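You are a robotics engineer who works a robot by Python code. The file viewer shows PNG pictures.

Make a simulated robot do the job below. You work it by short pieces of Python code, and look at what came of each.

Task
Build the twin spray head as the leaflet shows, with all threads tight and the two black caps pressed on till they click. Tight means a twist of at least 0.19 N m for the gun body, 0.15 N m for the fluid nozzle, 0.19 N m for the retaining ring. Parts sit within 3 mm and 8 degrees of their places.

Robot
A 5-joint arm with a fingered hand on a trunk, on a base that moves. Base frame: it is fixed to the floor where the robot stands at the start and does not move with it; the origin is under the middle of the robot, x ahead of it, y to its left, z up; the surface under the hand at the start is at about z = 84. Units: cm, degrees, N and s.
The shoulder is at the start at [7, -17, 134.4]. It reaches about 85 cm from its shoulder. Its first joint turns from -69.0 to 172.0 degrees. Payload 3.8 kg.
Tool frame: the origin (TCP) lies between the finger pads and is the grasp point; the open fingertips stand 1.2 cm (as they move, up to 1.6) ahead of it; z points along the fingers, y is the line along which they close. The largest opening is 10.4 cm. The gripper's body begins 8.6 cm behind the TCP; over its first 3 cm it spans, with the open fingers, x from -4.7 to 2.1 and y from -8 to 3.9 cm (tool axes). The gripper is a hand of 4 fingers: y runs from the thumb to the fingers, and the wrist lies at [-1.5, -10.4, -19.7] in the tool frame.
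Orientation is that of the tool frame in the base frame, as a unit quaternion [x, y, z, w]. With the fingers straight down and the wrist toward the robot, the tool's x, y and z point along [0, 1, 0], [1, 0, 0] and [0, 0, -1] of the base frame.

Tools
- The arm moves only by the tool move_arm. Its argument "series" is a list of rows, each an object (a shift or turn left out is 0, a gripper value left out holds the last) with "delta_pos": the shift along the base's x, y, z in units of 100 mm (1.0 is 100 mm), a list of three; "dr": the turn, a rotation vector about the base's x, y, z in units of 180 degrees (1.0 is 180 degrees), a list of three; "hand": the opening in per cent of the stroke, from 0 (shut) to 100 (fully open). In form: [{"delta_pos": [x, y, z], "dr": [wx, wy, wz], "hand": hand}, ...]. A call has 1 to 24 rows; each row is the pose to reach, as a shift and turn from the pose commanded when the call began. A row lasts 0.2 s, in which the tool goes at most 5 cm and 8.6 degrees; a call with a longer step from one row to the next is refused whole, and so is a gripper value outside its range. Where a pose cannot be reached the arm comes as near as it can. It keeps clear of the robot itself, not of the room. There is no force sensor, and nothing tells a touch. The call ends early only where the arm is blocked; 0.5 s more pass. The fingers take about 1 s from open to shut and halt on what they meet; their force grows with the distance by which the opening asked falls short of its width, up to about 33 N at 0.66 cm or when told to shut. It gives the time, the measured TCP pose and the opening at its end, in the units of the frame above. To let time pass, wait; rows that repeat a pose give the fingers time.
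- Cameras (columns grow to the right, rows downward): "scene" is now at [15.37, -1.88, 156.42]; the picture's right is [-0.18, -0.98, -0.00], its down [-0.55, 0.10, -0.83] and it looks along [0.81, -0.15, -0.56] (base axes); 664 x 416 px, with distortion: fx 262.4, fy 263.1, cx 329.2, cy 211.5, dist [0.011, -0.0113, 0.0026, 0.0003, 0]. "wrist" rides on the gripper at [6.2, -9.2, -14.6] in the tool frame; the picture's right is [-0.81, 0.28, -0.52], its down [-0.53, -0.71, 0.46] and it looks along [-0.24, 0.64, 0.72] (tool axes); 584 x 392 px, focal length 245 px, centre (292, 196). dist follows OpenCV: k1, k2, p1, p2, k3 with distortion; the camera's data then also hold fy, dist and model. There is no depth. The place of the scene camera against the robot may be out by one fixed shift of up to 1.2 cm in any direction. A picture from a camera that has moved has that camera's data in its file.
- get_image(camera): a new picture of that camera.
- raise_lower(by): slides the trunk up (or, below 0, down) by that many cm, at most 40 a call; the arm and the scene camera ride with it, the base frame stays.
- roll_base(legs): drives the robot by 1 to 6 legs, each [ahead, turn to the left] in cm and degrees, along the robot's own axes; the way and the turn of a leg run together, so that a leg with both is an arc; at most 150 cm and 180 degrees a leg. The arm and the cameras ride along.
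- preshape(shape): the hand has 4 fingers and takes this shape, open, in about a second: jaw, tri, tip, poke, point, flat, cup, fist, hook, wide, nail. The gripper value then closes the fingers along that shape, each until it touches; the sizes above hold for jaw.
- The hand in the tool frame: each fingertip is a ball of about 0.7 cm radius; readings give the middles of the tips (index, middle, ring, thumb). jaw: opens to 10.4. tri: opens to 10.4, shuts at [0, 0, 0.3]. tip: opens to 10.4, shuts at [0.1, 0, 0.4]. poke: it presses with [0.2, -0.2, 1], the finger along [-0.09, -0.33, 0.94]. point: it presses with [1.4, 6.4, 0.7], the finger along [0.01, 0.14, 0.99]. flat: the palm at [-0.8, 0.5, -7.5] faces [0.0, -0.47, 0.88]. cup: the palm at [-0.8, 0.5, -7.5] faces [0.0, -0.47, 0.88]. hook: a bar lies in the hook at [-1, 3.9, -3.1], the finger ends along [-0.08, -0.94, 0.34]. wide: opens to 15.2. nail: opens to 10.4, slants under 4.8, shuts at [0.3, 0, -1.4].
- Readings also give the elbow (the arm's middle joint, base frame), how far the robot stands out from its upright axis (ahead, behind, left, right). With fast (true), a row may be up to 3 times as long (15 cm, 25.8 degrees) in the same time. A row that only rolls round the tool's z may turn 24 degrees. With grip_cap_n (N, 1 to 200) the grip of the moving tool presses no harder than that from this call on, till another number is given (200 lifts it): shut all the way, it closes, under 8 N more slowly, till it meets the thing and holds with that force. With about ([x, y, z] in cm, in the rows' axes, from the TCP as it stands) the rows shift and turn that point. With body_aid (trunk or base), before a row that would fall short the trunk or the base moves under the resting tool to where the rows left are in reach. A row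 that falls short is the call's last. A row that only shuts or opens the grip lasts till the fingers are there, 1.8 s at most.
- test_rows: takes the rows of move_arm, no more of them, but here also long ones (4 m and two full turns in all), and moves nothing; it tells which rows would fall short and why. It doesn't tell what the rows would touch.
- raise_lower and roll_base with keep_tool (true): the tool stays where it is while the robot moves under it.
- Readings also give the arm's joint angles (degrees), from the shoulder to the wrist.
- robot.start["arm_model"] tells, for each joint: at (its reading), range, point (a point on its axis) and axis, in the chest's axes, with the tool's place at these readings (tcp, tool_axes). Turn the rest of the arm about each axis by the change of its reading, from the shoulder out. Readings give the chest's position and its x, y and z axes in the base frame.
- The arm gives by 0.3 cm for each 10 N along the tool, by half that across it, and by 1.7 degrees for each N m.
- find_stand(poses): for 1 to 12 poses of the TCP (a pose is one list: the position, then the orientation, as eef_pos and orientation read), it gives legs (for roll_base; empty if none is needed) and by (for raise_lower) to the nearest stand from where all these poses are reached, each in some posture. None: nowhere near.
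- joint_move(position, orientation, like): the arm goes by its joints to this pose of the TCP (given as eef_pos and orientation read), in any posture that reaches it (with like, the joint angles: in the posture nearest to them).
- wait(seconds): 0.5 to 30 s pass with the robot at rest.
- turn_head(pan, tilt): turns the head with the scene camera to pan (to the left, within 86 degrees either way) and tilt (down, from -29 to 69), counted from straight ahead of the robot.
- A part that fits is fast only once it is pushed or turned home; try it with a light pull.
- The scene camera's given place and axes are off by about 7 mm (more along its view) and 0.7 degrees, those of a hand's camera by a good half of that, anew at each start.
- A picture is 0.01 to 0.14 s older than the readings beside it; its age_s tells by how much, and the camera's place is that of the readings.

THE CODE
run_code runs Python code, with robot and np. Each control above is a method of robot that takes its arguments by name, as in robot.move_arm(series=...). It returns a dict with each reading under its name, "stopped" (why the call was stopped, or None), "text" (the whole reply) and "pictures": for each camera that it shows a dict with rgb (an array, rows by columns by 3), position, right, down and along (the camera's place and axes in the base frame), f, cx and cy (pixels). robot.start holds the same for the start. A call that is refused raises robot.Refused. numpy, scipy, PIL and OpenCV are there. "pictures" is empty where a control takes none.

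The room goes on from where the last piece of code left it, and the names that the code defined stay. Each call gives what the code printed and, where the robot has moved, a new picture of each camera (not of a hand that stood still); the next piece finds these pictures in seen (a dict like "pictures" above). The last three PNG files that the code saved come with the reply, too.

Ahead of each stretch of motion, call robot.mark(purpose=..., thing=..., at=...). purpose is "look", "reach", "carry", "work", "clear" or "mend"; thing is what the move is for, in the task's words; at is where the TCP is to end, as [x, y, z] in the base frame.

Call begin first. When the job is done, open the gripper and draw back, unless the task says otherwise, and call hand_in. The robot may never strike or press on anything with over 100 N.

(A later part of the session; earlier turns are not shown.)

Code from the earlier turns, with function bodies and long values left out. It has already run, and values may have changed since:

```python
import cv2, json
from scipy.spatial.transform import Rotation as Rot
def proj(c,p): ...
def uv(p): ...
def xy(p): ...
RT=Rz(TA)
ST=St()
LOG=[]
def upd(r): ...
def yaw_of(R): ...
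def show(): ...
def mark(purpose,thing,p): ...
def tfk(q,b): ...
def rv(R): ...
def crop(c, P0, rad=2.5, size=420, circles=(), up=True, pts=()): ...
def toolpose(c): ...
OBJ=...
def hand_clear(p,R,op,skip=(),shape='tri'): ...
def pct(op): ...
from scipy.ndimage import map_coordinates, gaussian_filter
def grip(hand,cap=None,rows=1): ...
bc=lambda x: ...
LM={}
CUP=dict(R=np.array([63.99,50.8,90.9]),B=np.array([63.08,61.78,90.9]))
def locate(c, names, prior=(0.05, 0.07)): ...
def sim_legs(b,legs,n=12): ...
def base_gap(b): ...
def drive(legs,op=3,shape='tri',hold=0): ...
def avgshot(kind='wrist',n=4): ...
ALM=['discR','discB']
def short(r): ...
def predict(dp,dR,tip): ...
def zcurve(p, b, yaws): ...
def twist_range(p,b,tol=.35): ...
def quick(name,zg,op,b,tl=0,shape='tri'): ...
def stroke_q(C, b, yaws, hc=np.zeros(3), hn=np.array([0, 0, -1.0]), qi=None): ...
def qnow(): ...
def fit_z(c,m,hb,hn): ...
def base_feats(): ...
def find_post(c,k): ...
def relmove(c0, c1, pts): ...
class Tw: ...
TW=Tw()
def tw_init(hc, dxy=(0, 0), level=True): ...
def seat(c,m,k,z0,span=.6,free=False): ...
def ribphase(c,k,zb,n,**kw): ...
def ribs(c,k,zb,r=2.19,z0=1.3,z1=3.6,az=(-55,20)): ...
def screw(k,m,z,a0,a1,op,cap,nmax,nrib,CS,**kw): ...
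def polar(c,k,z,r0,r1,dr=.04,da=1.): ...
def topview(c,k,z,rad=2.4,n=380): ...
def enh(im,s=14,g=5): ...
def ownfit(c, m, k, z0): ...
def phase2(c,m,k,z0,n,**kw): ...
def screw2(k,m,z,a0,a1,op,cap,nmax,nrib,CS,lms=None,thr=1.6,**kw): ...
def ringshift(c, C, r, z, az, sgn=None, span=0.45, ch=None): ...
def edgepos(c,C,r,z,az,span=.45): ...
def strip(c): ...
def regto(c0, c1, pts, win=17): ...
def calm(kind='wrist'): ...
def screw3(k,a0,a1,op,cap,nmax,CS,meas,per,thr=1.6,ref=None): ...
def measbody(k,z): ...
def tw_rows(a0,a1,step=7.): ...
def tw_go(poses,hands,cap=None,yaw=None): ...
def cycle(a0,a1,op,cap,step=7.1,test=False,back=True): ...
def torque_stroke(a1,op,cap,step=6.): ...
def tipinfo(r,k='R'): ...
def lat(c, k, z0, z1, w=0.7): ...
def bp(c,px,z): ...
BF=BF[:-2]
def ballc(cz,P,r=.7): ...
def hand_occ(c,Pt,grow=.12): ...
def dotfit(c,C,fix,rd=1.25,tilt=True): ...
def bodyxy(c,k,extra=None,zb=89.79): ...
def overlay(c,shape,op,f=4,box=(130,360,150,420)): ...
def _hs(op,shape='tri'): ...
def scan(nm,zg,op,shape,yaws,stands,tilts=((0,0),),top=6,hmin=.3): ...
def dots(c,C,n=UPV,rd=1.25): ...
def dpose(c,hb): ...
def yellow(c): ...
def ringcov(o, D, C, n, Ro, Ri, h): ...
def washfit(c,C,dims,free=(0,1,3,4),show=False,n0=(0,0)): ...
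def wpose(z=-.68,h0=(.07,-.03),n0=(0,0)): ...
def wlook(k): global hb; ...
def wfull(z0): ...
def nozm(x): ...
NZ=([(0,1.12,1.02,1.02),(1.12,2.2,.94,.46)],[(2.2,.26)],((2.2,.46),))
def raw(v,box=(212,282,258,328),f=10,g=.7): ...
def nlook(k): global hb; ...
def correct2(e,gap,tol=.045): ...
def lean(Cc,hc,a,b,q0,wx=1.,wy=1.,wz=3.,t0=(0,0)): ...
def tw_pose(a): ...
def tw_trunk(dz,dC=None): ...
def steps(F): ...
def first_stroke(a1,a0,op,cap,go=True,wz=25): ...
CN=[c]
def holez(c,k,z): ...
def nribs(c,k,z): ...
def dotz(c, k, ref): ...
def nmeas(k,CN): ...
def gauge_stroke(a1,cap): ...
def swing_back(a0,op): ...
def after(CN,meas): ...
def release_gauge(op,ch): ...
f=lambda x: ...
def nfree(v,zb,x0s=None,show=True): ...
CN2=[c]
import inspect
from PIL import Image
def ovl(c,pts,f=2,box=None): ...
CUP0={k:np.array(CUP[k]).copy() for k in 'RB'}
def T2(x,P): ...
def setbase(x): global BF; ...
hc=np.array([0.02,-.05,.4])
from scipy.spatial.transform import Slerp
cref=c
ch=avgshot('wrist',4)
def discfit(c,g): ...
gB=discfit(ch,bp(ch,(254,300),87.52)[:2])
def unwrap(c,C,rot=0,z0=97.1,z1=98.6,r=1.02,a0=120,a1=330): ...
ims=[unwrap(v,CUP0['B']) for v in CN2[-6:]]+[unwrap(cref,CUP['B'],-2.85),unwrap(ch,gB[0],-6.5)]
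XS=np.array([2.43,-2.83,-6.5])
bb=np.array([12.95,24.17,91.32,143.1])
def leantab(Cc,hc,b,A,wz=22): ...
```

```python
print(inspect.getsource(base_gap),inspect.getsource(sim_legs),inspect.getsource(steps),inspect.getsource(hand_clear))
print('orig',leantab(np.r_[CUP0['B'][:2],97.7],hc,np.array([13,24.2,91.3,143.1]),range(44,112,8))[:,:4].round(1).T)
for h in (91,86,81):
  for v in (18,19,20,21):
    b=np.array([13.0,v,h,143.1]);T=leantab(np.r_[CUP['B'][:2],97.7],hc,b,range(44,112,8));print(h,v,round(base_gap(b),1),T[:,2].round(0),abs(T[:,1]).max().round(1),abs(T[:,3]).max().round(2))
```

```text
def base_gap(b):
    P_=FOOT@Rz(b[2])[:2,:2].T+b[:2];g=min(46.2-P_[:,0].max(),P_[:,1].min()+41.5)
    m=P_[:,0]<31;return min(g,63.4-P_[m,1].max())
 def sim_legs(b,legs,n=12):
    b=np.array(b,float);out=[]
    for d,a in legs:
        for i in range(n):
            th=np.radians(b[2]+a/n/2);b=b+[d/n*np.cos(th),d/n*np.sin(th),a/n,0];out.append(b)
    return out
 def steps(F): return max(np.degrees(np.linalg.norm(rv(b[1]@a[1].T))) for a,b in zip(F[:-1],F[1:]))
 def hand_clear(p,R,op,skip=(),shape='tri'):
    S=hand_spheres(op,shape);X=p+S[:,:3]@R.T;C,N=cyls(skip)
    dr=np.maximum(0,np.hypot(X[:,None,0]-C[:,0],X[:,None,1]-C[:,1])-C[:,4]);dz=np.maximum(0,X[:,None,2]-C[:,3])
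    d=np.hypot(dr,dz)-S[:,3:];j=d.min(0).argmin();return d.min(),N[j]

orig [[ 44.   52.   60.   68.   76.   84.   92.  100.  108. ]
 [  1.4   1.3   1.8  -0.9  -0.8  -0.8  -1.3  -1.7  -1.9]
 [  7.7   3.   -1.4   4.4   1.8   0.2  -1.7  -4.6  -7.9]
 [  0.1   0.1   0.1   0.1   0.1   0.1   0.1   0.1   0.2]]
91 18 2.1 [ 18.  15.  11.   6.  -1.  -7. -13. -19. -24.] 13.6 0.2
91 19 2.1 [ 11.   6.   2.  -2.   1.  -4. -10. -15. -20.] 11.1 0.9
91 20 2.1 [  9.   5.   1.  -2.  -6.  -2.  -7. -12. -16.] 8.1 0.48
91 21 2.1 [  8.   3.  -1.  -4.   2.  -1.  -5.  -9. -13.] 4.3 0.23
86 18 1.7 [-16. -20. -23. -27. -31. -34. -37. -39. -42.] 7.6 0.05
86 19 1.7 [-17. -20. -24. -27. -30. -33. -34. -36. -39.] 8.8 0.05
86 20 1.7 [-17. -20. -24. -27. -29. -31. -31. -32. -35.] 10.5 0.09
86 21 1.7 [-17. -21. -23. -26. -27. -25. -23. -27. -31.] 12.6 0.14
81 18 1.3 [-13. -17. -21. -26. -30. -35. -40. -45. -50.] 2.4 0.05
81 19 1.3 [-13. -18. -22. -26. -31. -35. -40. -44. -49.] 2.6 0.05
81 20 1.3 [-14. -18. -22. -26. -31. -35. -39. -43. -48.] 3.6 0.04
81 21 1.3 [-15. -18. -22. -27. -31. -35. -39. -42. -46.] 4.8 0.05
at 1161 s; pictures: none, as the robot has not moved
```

```python
import time;t0=time.time()
def leancost(k,b,z=97.7,A=range(44,112,9)):
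    T=leantab(np.r_[CUP[k][:2],z],hc,b,A);return T
res=[]
for h in (91,94,97,100,104):
  for v in (19,20,21,22,23):
    for tz in (142,143.1):
      b=np.array([13.0,v,h,tz]);T=leancost('B',b);res.append((np.hypot(T[:,1],T[:,2]).max(),h,v,tz,round(base_gap(b),1),T[:,2].round(0),abs(T[:,3]).max().round(2)))
res.sort(key=lambda x:x[0])
for r in res[:10]: print(r)
print(time.time()-t0)
```

```text
(np.float64(5.920851165280792), 94, 20, 143.1, np.float64(1.7), array([ 5.,  1., -2., -5.,  5.,  2., -2., -6.]), np.float64(0.15))
(np.float64(6.3393101720308405), 91, 21, 142, np.float64(2.1), array([ 5.,  1., -2., -5.,  6.,  2., -2., -6.]), np.float64(0.15))
(np.float64(8.207027226395182), 91, 22, 143.1, np.float64(2.1), array([ 5.,  0.,  1., -0.,  0., -1., -4., -8.]), np.float64(0.14))
(np.float64(8.681343789182453), 91, 23, 143.1, np.float64(2.1), array([ 3., -0., -3., -7.,  8.,  5.,  1., -4.]), np.float64(0.17))
(np.float64(9.154789305535429), 94, 19, 142, np.float64(1.7), array([ 5.,  0., -5., -9.,  9.,  4.,  0., -4.]), np.float64(0.18))
(np.float64(10.320280326778601), 94, 19, 143.1, np.float64(1.7), array([  7.,   2.,  -1.,   2.,  -0.,  -3.,  -6., -10.]), np.float64(0.17))
(np.float64(11.192720160344113), 94, 21, 143.1, np.float64(1.7), array([  3.,  -2.,  -6., -10.,  11.,   7.,   2.,  -2.]), np.float64(0.17))
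(np.float64(11.452691664332228), 91, 20, 142, np.float64(2.1), array([  6.,   2.,  -0.,  -0.,  -0.,  -3.,  -7., -11.]), np.float64(0.24))
(np.float64(11.735559274684343), 91, 22, 142, np.float64(2.1), array([  4.,  -1.,  -6., -10.,  12.,   7.,   3.,  -2.]), np.float64(0.17))
(np.float64(12.774082571889362), 91, 21, 143.1, np.float64(2.1), array([  8.,   3.,  -2.,   4.,   0.,  -4.,  -8., -12.]), np.float64(0.23))
22.784018993377686
at 1161 s; pictures: none, as the robot has not moved
```

```python
mark('mend','fluid nozzle',np.array([64.1,58.9,98.2]))
grip(pct(5.8));print(ST.tips[[0,1,3]].round(1));show()
c=avgshot('wrist',3);print(locate(c,ALM),bodyxy(c,'B'),toolpose(c)[0])
ok=ST.tips[3,1]<-3 and ST.tips[[0,1],1].min()>3 and np.hypot(*bodyxy(c,'B')[0])<.3
if ok:
    upd(robot.roll_base(legs=[[-2.2,0.]]));show()
    c=avgshot('wrist',3);print(locate(c,ALM),bodyxy(c,'B'));pt,Rt=toolpose(c);print(pt,'axis in tool',Rt.T@(np.r_[CUP['B'][:2],97.75]-pt))
```

```text
[[ 0.9  3.6  0.4]
 [-0.9  3.7  0.5]
 [-0.  -3.8  0.3]]
t 1162.3 p [64.38 61.05 98.13] yaw 50.9 z-axis [-0.48  1.46] q [-63.7 101.3 103.  -36.2 136.9] b [ 13.15  24.18  91.38 143.02] op 5.88 stop None
(['discB'], array([-0.13,  0.09, -0.03,  0.05,  0.07,  0.01]), array([-0.14, -0.01])) (array([0.07, 0.04]), np.float64(1.37)) [64.22 61.12 98.2 ]
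t 1163.6 p [64.48 58.82 98.16] yaw 50.8 z-axis [-0.59  1.48] q [-63.7 101.3 103.  -36.2 136.9] b [ 13.    21.96  91.36 143.06] op 5.91 stop None
(['discR', 'discB'], array([ 0.  ,  0.21, -0.01,  0.04,  0.  ,  0.06]), array([ 0.08, -0.06, -0.21,  0.01])) (array([ 0.01, -0.  ]), np.float64(1.24))
[64.27 58.95 98.15] axis in tool [-0.97  0.78  0.39]
at 1164 s; pictures: scene, wrist
```

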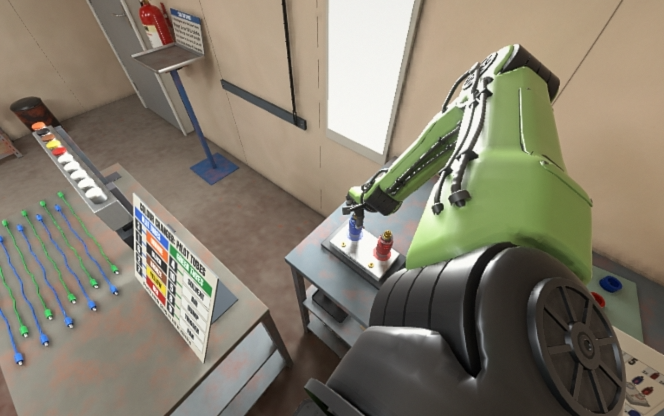

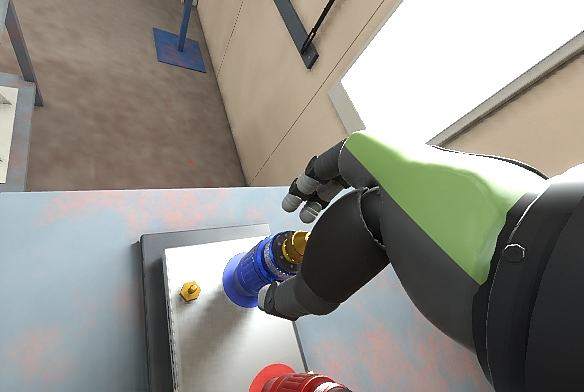

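```python
bs=np.mean([ST.b,[13.0,21.97,91.35,143.08]],0);ST.b=bs
TW.hc=np.array([0.06,.1,.4]);TW.b=bs.copy();TW.q=qnow();TW.cur=tfk(TW.q,TW.b);TW.yaw=yaw_of(TW.cur[1]);TW.wz=22
off=TW.cur[0]-pt;TW.C=np.r_[CUP['B'][:2]+off[:2],97.72+off[2]];print(off,TW.C)
print(leantab(TW.C,TW.hc,TW.b,range(48,104,4)).round(1)[:,:6])
for a in range(48,104,8): q,t,dz=lean(TW.C,TW.hc,a,TW.b,TW.q,2,1,22);print(a,t.round(1),round(dz,2),end=' | ')
```

```text
[ 0.15 -0.15  0.02] [65.66 58.8  97.74]
[[ 48.   -1.4   1.9  -0.  -64.  100.9]
 [ 52.   -1.    0.6  -0.  -62.5  99.4]
 [ 56.   -0.7  -0.2  -0.  -60.7  97.4]
 [ 60.   -0.7  -1.2  -0.  -58.9  95.3]
 [ 64.   -0.7  -2.5  -0.1 -57.6  94. ]
 [ 68.   -0.5  -4.   -0.1 -56.8  93.1]
 [ 72.   -0.3  -5.5  -0.1 -56.1  92.5]
 [ 76.    0.1  -7.   -0.2 -55.7  92.1]
 [ 80.    1.7   6.   -0.2 -54.3  90. ]
 [ 84.    1.2   4.6  -0.1 -53.9  89.7]
 [ 88.    0.7   3.   -0.1 -53.6  89.4]
 [ 92.    0.3   1.3  -0.  -53.3  89.2]
 [ 96.   -0.1  -0.5   0.  -53.   89.1]
 [100.   -0.3  -2.3   0.  -52.8  88.9]]
48 [-1.4  1.9] -0.04 | 56 [-0.7 -0.2] -0.03 | 64 [-0.7 -2.5] -0.07 | 72 [-0.3 -5.5] -0.13 | 80 [ 0.6 -8.2] -0.22 | 88 [0.7 3. ] -0.06 | 96 [-0.1 -0.5] 0.01 |
at 1164 s; pictures: none, as the robot has not moved
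```

```python
P1=tw_pose(70)[0];P0=TW.cur
sl=Slerp([0,1],Rot.from_matrix([P0[1],P1[1]]))
F=[(P0[0]+(P1[0]-P0[0])*min(1,s*1.3),sl(s).as_matrix()) for s in (.33,.67,1.)]+[P1]
mark('reach','fluid nozzle',P1[0]);print(steps([P0]+F),tw_go(F,[pct(5),pct(4.2),pct(3.4),pct(3.4)],None,70));show()
c=avgshot('wrist',4);print(locate(c,ALM));pt,Rt=toolpose(c);print(pt,ST.tips[[0,1,3]],'axis in tool',Rt.T@(np.r_[CUP['B'][:2],97.72]-pt),bodyxy(c,'B'))
cref2=c
Image.fromarray(raw(c,(200,300,230,330),10)).save('a.png')
```

```text
6.841952500709551 True
t 1164.9 p [65.68 58.84 98.04] yaw 69.9 z-axis [ 4.49 -1.29] q [-56.6  92.8  98.5 -24.9 107.8] b [ 12.92  22.05  91.37 143.11] op 3.35 stop None
(['discB'], array([ 0.05,  0.04,  0.02,  0.03, -0.04,  0.01]), array([ 0.05, -0.06]))
[65.56 58.79 98.09] [[ 0.82  2.16  0.36]
 [-0.91  2.33  0.3 ]
 [-0.01 -2.14  0.17]] axis in tool [0.13 0.13 0.36] (array([ 0., -0.]), np.float64(1.19))
at 1165 s; pictures: scene, wrist, a.png
```

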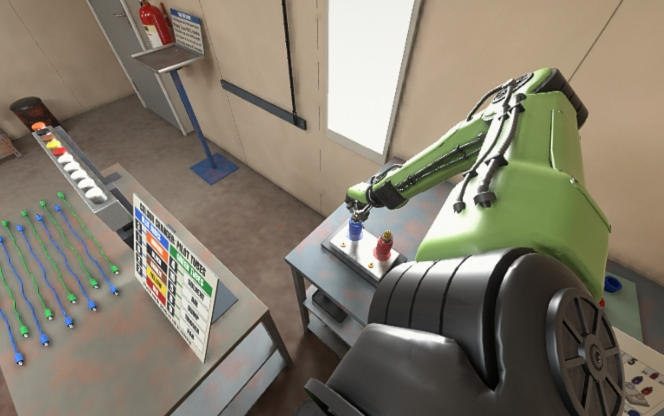

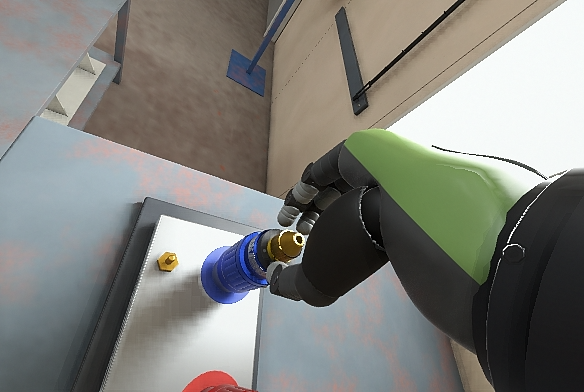

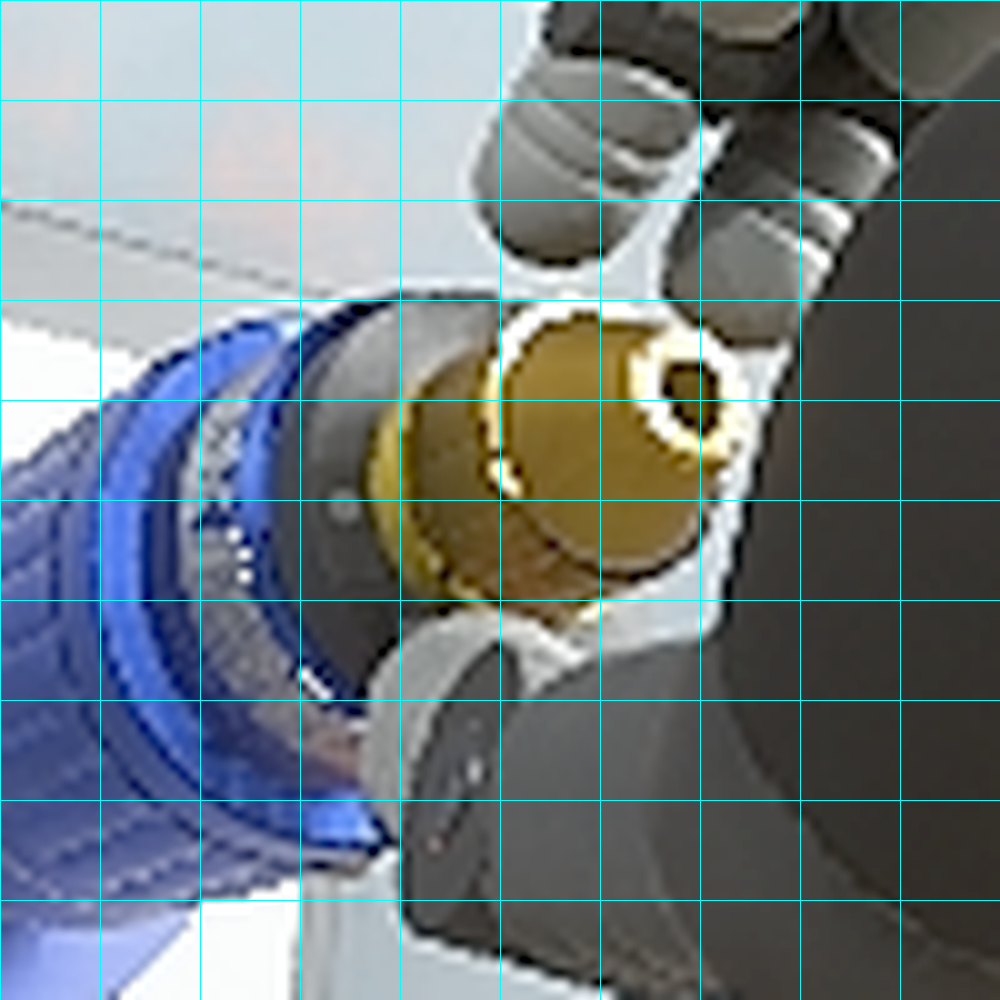

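```python
def circ3(t):
    t=np.array(t)[:,:2];A=2*(t[1:]-t[0]);b=(t[1:]**2).sum(1)-(t[0]**2).sum();c=np.linalg.solve(A,b);d=t-c
    return c.round(2),round(np.linalg.norm(d[0]),2),np.degrees(np.arctan2(d[:,1],d[:,0])).round(0)
def gstate(lab=''):
    c=avgshot('wrist',3);r=regto(cref2,c,BF+[LM['discB'][0]+[-2.86,0,0]]);pt,Rt=toolpose(c);pr,Rr=toolpose({**c,'dp':np.zeros(6)})
    print(lab,'op',ST.op,'tips',ST.tips[[0,1,3]].ravel().tolist(),circ3(ST.tips[[0,1,3]]))
    print('   axis',(Rt.T@(np.r_[CUP['B'][:2],97.72]-pt)).round(2),'give pic',np.degrees(rv(Rt@TW.cur[1].T)).round(2),'read',np.degrees(rv(ST.R@TW.cur[1].T)).round(2),np.degrees(rv(Rr@TW.cur[1].T)).round(2),'reg',r[0].round(2),round(r[2],2));return c
c=gstate('open')
mark('work','fluid nozzle',TW.cur[0])
grip(pct(.85),21,2);c=gstate('held')
Image.fromarray(raw(c,(200,300,230,330),10)).save('a.png')
```

```text
open op 3.35 tips [0.82, 2.16, 0.36, -0.91, 2.33, 0.3, -0.01, -2.14, 0.17] (array([-0.25,  0.14]), np.float64(2.29), array([ 62., 107., -84.]))
   axis [0.14 0.13 0.36] give pic [-0.13  0.25 -0.14] read [-0.05  0.12 -0.11] [-0.16  0.27 -0.15] reg [ 0.05  0.04  0.03  0.02 -0.04  0.  ] 0.01
held op 1.23 tips [0.93, 0.95, 0.31, -1.02, 0.93, 0.15, -0.56, -0.88, 0.08] (array([-0.04,  0.22]), np.float64(1.21), array([  37.,  144., -115.]))
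   axis [0.18 0.32 0.59] give pic [ 0.2  -0.06 -0.3 ] read [ 0.31 -0.11 -0.24] [ 0.21 -0.1  -0.35] reg [-0.15 -0.    0.05  0.01  0.04  0.05] 0.19
at 1166 s; pictures: scene, wrist, a.png
```

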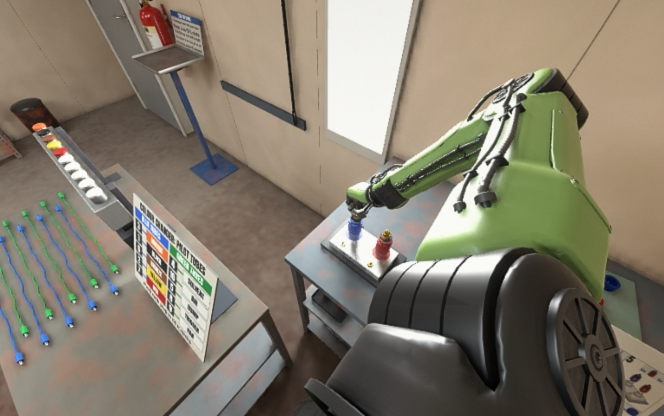

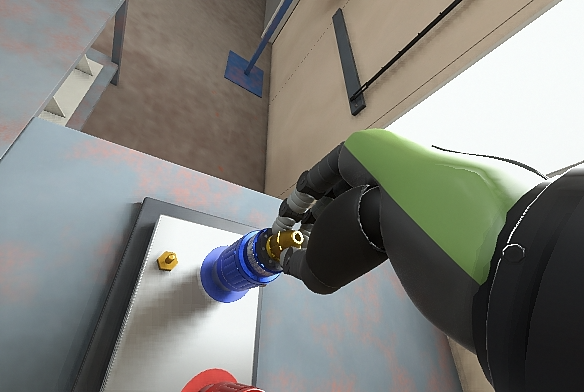

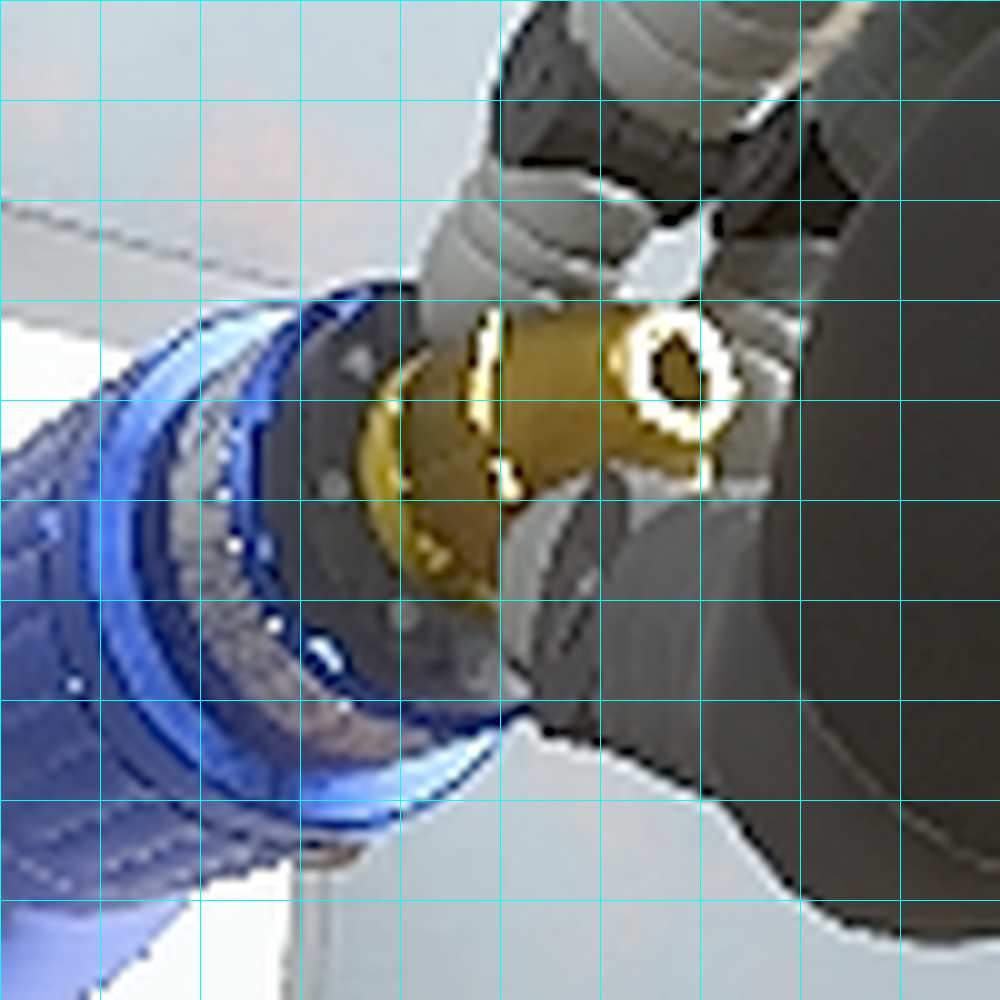

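```python
def tipov(c,tips,box=(200,300,230,330),f=10):
    a=raw(c,box,f);pt,Rt=toolpose(c)
    for t in np.array(tips)[[0,1,3]]:
        P=pt+Rt@t;u=proj(c,xy(P));r=.7*c['f']/((xy(P)-c['position'])@c['along'])
        cv2.circle(a,(int((u[0]+.5-box[2])*f),int((u[1]+.5-box[0])*f)),int(r*f),(255,0,255),1,cv2.LINE_AA)
    return a
Image.fromarray(np.hstack([tipov(cref2,cref2['st']['tips']),tipov(c,ST.tips)])).resize((1600,800)).save('a.png')
print(ST.r['text'][:900]);print(NZ)
print(holez(cref2,'B',97.25),holez(c,'B',97.25))
```

```text
time_s: 1166.2
eef_pos: [82.95, 29.37, 98.15]
orientation: [0.362, 0.931, -0.009, 0.041]
opening: 1.23
shape: tri
fingertips: [[0.93, 0.95, 0.31], [-1.02, 0.93, 0.15], [-2.49, -0.71, -6.27], [-0.56, -0.88, 0.08]]
joint angles: [-56.4, 92.9, 0.0, 98.6, 0.0, -25.2, 107.8]
elbow: [71.59, 6.67, 141.4]
joints allow a turn about the tool's z of: [0.0, 0.0]
trunk travel left (down, up): [-88.3, 5.7]
robot x, y, heading: [20.3, 15.2, 69.3]
stands out: [40.1, 27.2, 30.9, 58.2]
chest position: [20.19, 15.36, 143.05]
chest axes: [[0.3569, 0.9341, 0.0025], [-0.9341, 0.3569, -0.001], [-0.0018, -0.002, 1.0]]
head pan, tilt: [-52.1, 50.0]
([(0, 1.12, 1.02, 1.02), (1.12, 2.2, 0.94, 0.46)], [(2.2, 0.26)], ((2.2, 0.46),))
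(np.float64(97.26499999999908), np.float64(0.6203298238175761)) (np.float64(97.30499999999904), np.float64(0.20400434847497606))
at 1166 s; pictures: a.png
```

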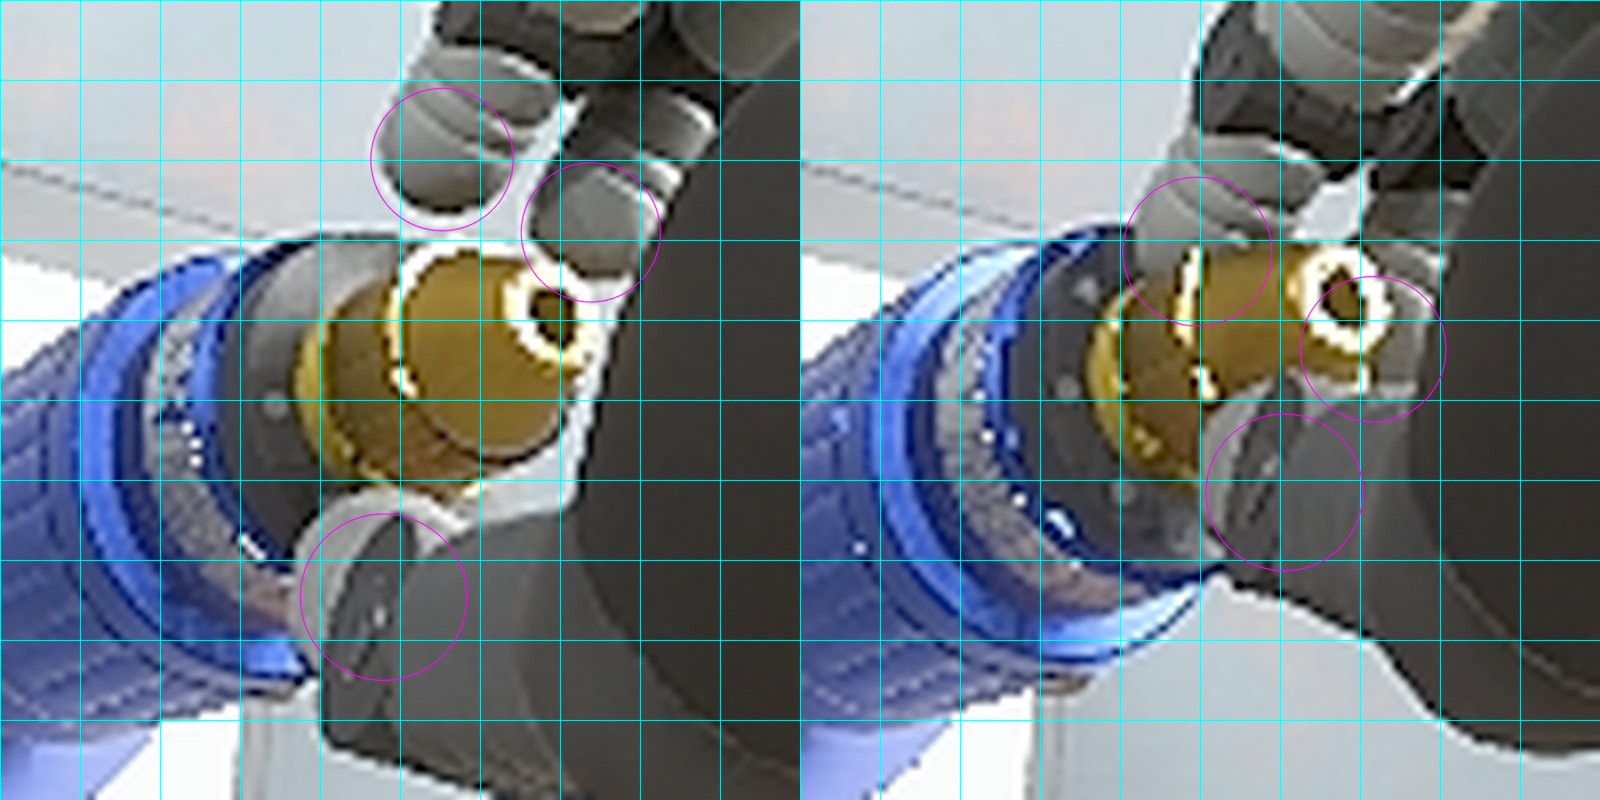

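```python
cheld=c
F=tw_rows(70,55,3.8);F+=[F[-1]]
print(tw_go(F,[pct(.85)]*len(F),None,55));c=gstate('turned');print(bodyxy(c,'B'),holez(c,'B',97.25))
Image.fromarray(np.hstack([tipov(cheld,cheld['st']['tips']),tipov(c,ST.tips)])).resize((1600,800)).save('a.png')
```

```text
True
turned op 1.1 tips [0.92, 1.18, 0.38, -0.88, 1.29, 0.38, -0.17, -1.38, 0.3] (array([-0.05,  0.08]), np.float64(1.47), array([ 49., 124., -95.]))
   axis [-0.55 -0.18  2.87] give pic [0.09 0.15 9.76] read [ 0.02  0.05 -0.01] [ 0.13 -0.02 -0.04] reg [-0.1  -1.31  2.38  0.02  0.17  9.81] 121.58
(array([ 0.14, -0.02]), np.float64(0.78)) (np.float64(97.02999999999929), np.float64(0.5168714354716997))
at 1168 s; pictures: scene, wrist, a.png
```

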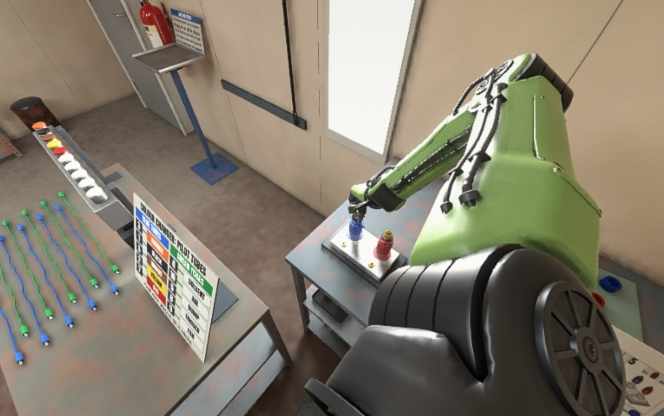

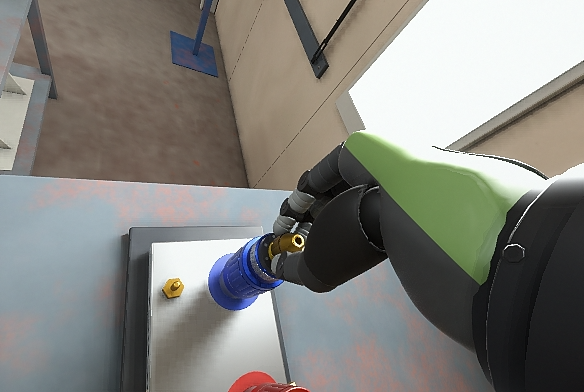

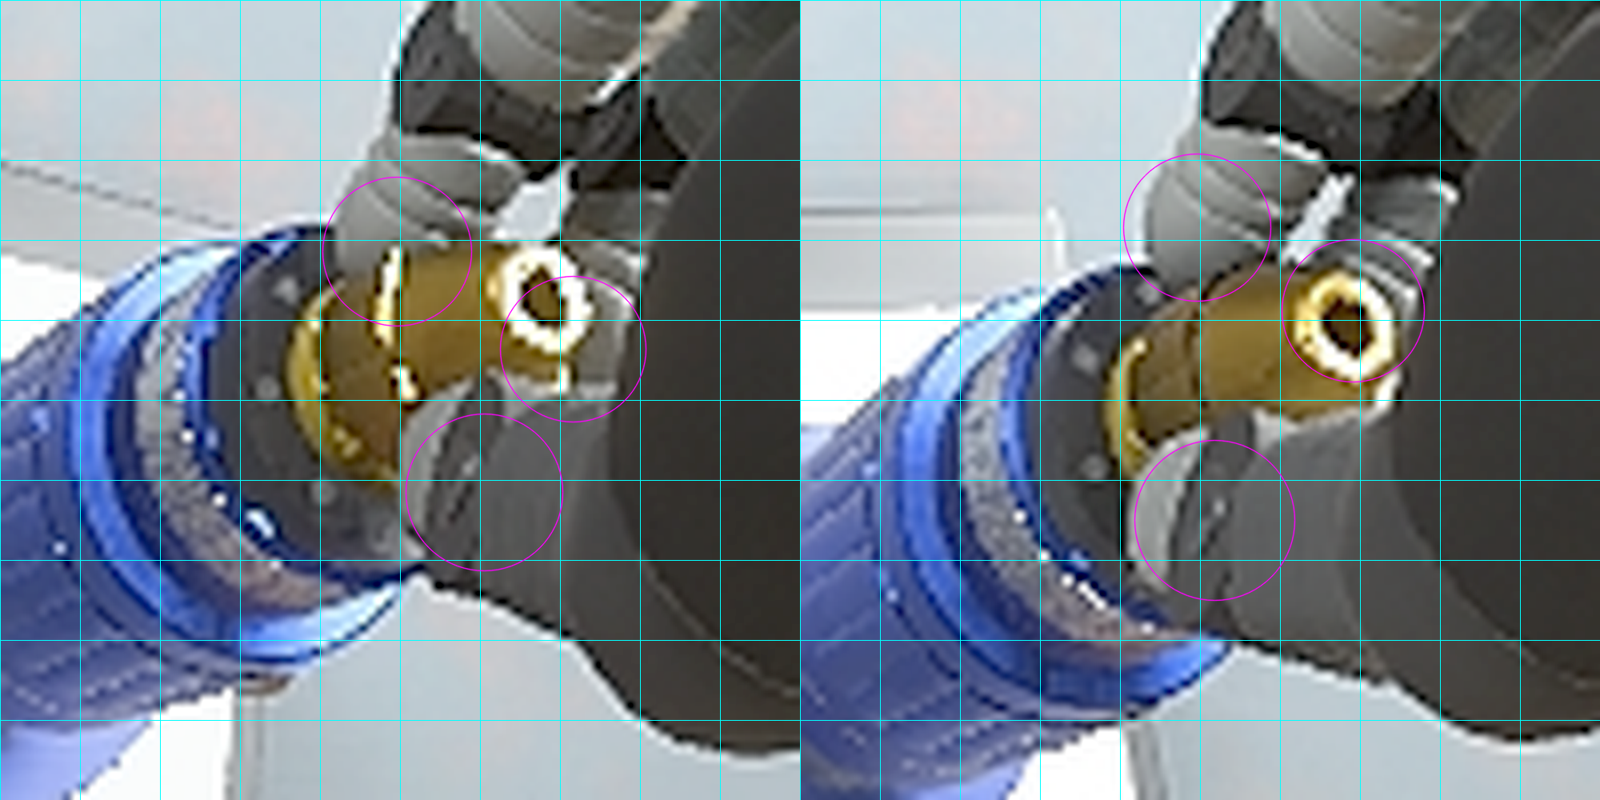

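```python
def gstate(lab='',k='B',z=97.72):
    c=avgshot('wrist',3);p0,Rr=toolpose(c);r=locate(c,ALM);pt,Rt=toolpose(c)
    print(lab,'op',ST.op,'tips',ST.tips[[0,1,3]].ravel().tolist(),circ3(ST.tips[[0,1,3]]))
    print('   axis',(Rt.T@(np.r_[CUP[k][:2],z]-pt)).round(2),'give read',np.degrees(rv(ST.R@TW.cur[1].T)).round(2),'cam',np.degrees(rv(Rr@TW.cur[1].T)).round(2),'loc',r[0],r[1].round(2));return c
c55=gstate('55')
F=tw_rows(55,46,3.1);F+=[F[-1]]
print(tw_go(F,[pct(.85)]*len(F),None,46));c46=gstate('turned');print(bodyxy(c46,'B'),holez(c46,'B',97.25))
Image.fromarray(np.vstack([unwrap(v,CUP['B'],0,a0=110,a1=290) for v in (cref2,cheld,c55,c46)])).save('c1.png')
Image.fromarray(np.hstack([tipov(c55,c55['st']['tips']),tipov(c46,ST.tips)])).resize((1600,800)).save('a.png')
```

```text
55 op 1.1 tips [0.92, 1.18, 0.38, -0.88, 1.29, 0.38, -0.17, -1.38, 0.3] (array([-0.05,  0.08]), np.float64(1.47), array([ 49., 124., -95.]))
   axis [-0.04  0.05  0.5 ] give read [ 0.02  0.05 -0.01] cam [ 0.13 -0.02 -0.04] loc ['discB'] [-0.08  0.11 -0.02  0.05  0.05  0.02]
True
turned op 1.09 tips [0.97, 1.24, 0.41, -0.88, 1.07, 0.32, -0.27, -1.21, 0.23] (array([0.14, 0.12]), np.float64(1.39), array([  53.,  137., -107.]))
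   axis [0.22 0.06 0.51] give read [0.17 0.01 0.12] cam [ 0.22 -0.1   0.03] loc ['discB'] [-0.12  0.21 -0.02  0.05  0.06  0.02]
(array([0., 0.]), np.float64(1.31)) (np.float64(97.24999999999909), np.float64(0.11140260524093232))
at 1169 s; pictures: scene, wrist, c1.png, a.png
```

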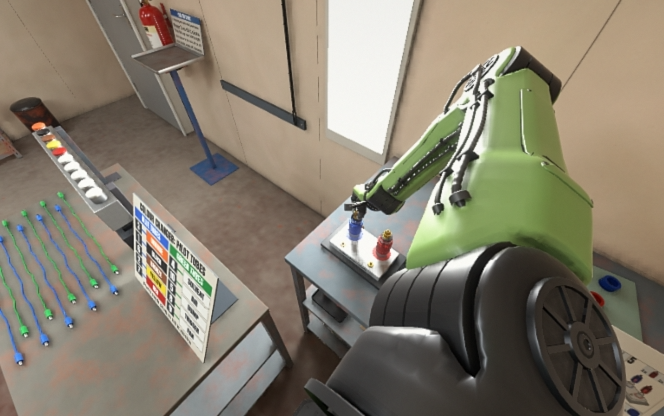

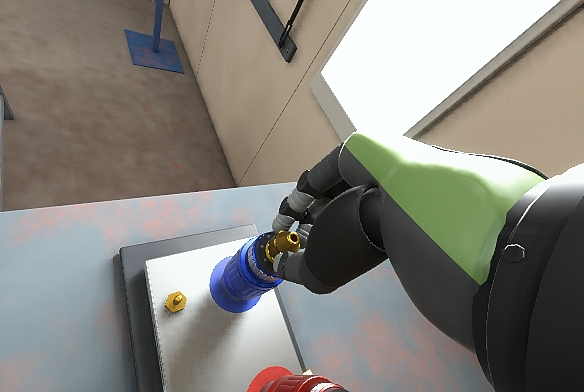

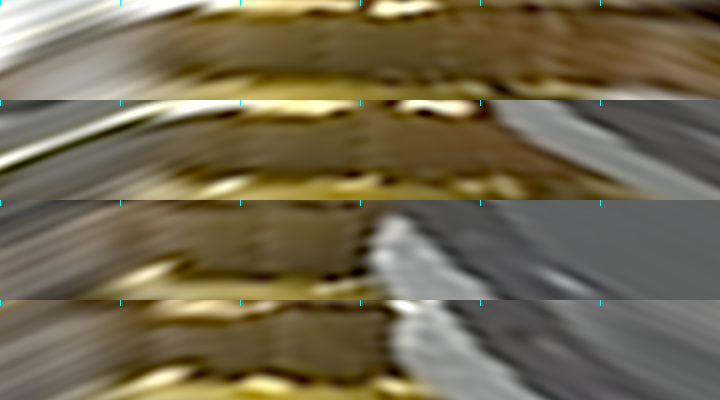

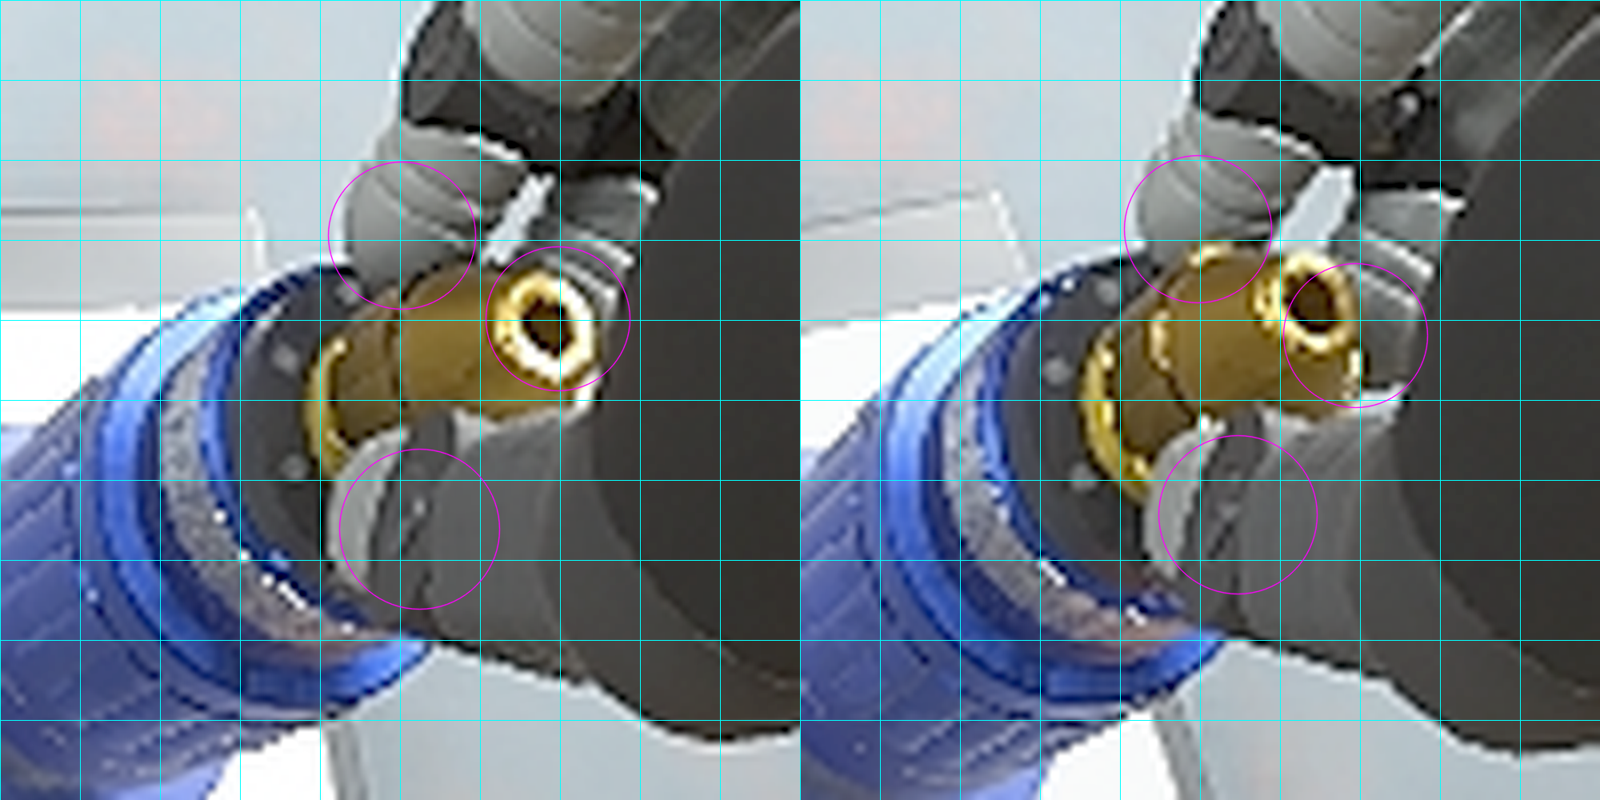

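```python
R0_=ST.R.copy();grip(pct(3.4));co=avgshot('wrist',3);locate(co,ALM);x=regto(co,c46,BF)
print('release: read',np.degrees(rv(R0_@ST.R.T)).round(2),'pic',np.degrees(rv(toolpose(c46)[1]@toolpose(co)[1].T)).round(2),(toolpose(c46)[0]-toolpose(co)[0]).round(2),x[1:])
Bk=tw_rows(46,70,7.1);Bk+=[Bk[-1]];assert tw_go(Bk,[pct(3.4)]*len(Bk),None,70)
c70=avgshot('wrist',8);print(regto(cref2,c70,BF),holez(c70,'B',97.25),(toolpose(c70)[1].T@(np.r_[CUP['B'][:2],97.72]-toolpose(c70)[0])).round(2))
def enh(c,C,rot=0,a0=140,a1=280):
    im=unwrap(c,C,rot,97.35,98.3,1.02,a0,a1).astype(float);g=im[12:-8].mean((0,2));from scipy.ndimage import gaussian_filter1d as gf
    g=gf(g,4)-gf(g,30);pl=np.full((80,len(g),3),255,np.uint8)
    for i,v in enumerate(g): pl[int(np.clip(40-v*8,0,79)),i]=0
    return np.vstack([im.astype(np.uint8),pl])
Image.fromarray(np.vstack([enh(v,CUP['B']) for v in (cref2,co,c70)])).resize((1120,864)).save('a.png')
```

```text
release: read [ 0.13  0.1  -0.16] pic [ 0.26 -0.05 -0.11] [ 0.1  -0.08  0.17] (3, np.float64(0.04729530352658631))
(array([-0.14,  0.03, -0.02,  0.13,  0.09, -0.6 ]), 4, np.float64(0.07027856340936105)) (np.float64(97.29999999999905), np.float64(0.40936308671953686)) [0.15 0.2  0.28]
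at 1172 s; pictures: scene, wrist, a.png
```

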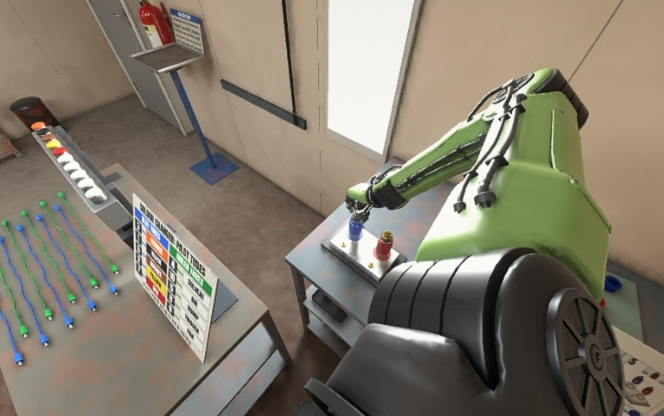

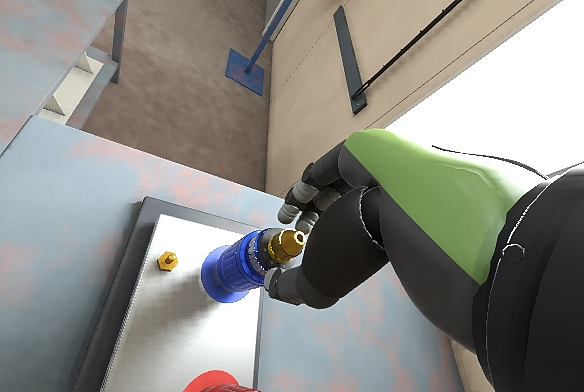

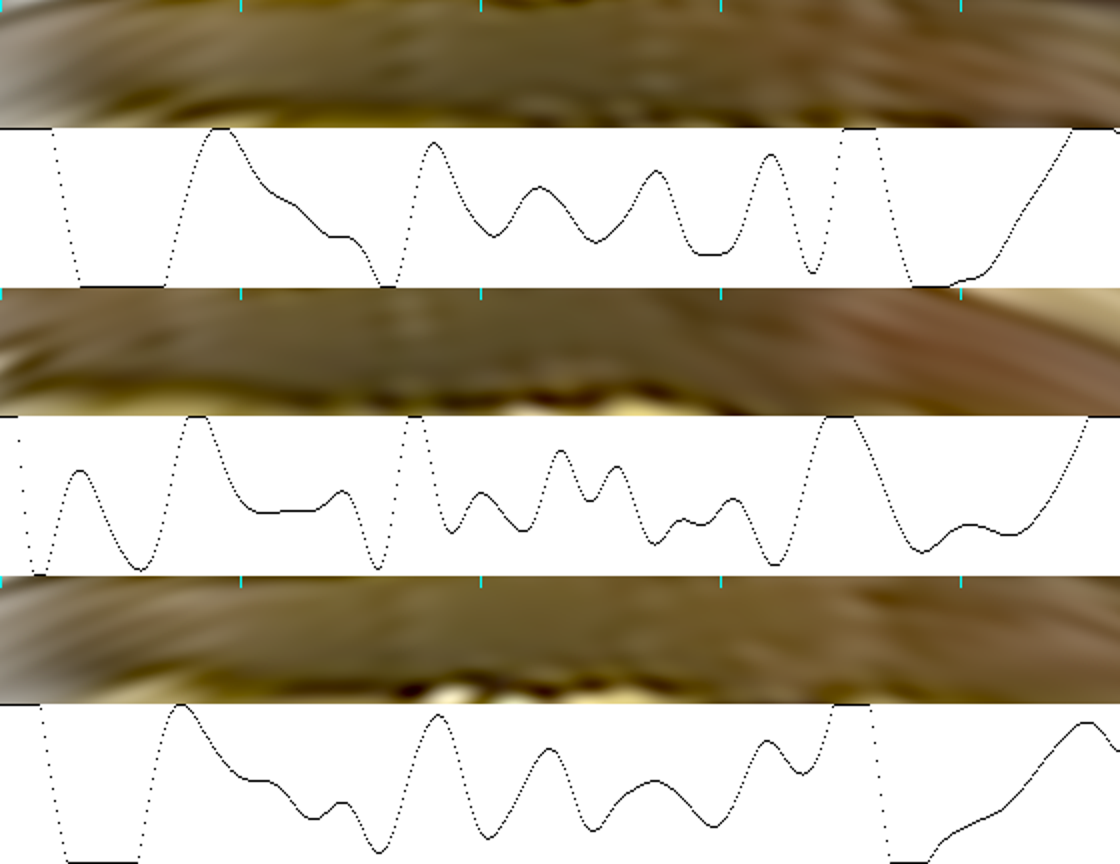

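```python
def big(c,C,z=97.8,rad=1.3,size=520,lo=35,hi=140):
    a=crop(c,np.r_[C[:2],z],rad,size).astype(float);return np.clip((a-lo)/(hi-lo)*255,0,255).astype(np.uint8)
c70b=avgshot('wrist',24);regto(cref2,c70b,BF)
Image.fromarray(np.vstack([np.hstack([big(cref2,CUP['B']),big(c70b,CUP['B']),big(co,CUP['B'])]),np.hstack([big(v,CUP0['B'],hi=200) for v in CN2[-3:]])])).save('a.png')
```

```text
at 1172 s; pictures: a.png
```

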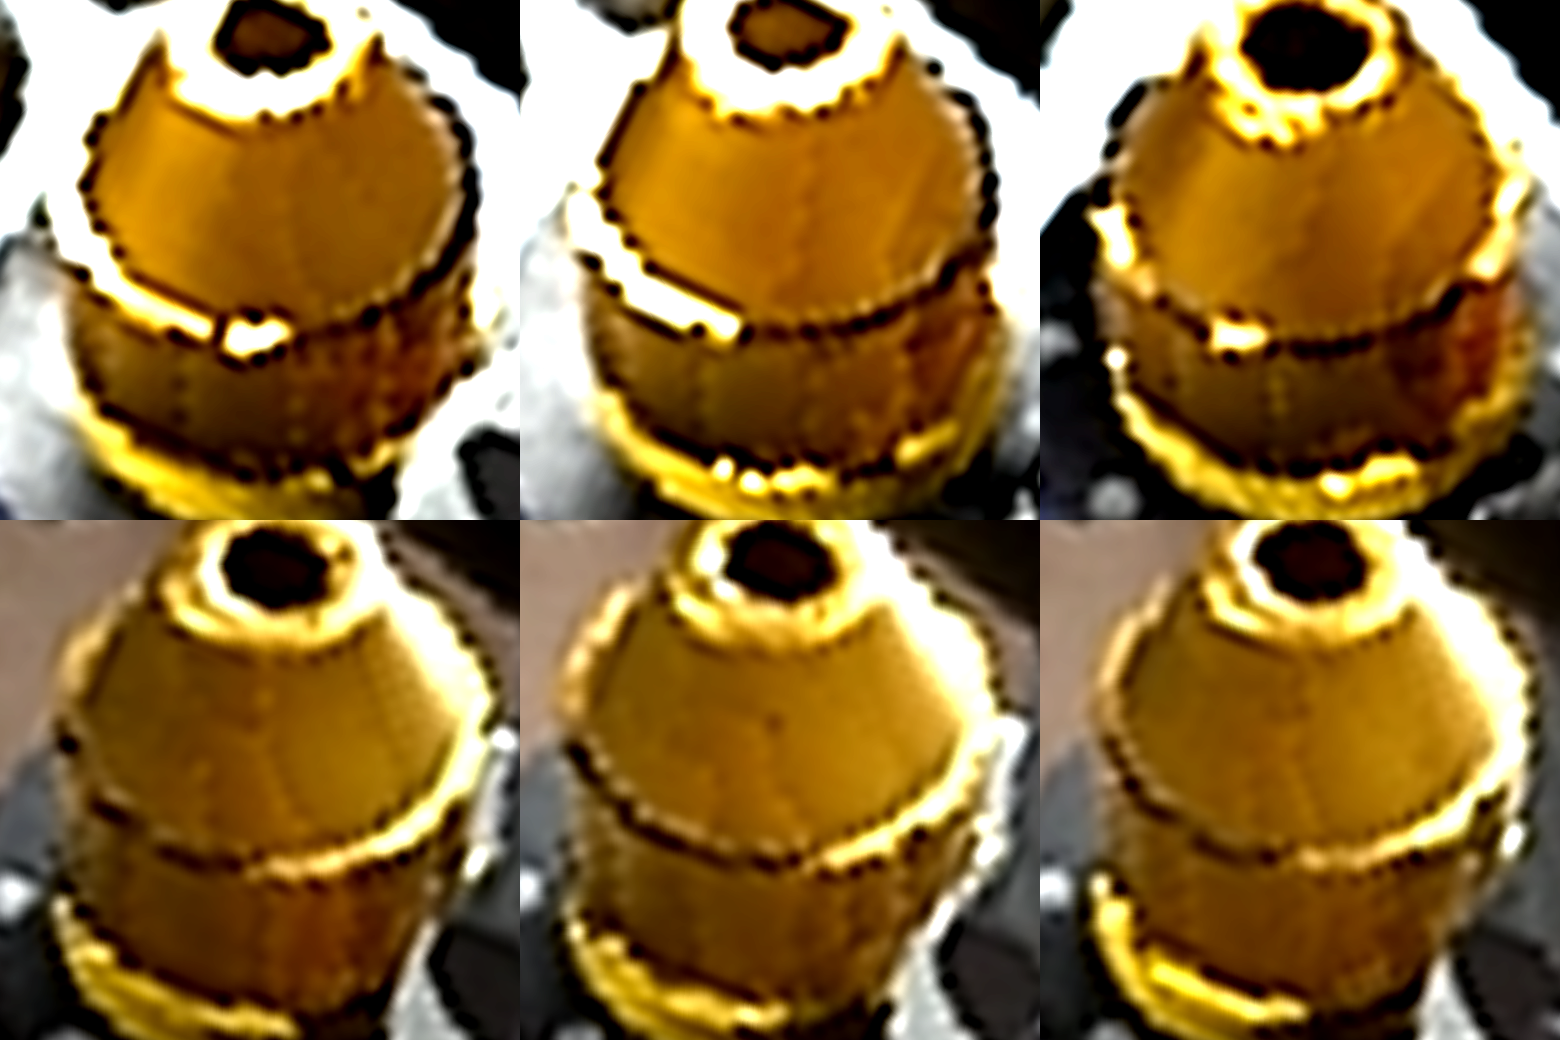

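```python
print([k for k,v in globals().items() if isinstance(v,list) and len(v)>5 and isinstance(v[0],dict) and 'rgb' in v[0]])
CUPN={k:CUP[k].copy() for k in 'RB'}
for k in 'RB': CUP[k]=CUP0[k].copy()
for nm,k,L in (('R','R',CN),('B','B',CN2)):
    m=nmeas(k,L);out=[]
    for v in L:
        try: out.append(round(float(m(v)[1]),2))
        except Exception as e: out.append(None)
    print(nm,len(L),out)
for k in 'RB': CUP[k]=CUPN[k].copy()
for dz in (0,.4,.8): print(dz,leantab(TW.C,TW.hc,TW.b+[0,0,0,dz],range(44,112,8))[:,2].round(1))
```

```text
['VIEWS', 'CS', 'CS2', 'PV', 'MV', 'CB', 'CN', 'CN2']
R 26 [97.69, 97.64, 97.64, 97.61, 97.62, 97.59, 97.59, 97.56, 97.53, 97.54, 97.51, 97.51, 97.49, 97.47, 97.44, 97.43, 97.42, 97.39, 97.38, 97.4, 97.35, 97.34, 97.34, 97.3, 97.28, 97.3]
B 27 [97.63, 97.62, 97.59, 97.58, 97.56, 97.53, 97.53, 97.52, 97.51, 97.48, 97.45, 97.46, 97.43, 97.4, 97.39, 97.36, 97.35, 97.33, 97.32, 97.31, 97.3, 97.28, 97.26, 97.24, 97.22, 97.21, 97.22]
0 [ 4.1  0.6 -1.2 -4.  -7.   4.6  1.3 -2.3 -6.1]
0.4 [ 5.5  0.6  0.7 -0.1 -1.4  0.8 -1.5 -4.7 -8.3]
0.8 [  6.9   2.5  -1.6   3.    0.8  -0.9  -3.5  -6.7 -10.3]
at 1172 s; pictures: none, as the robot has not moved
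```

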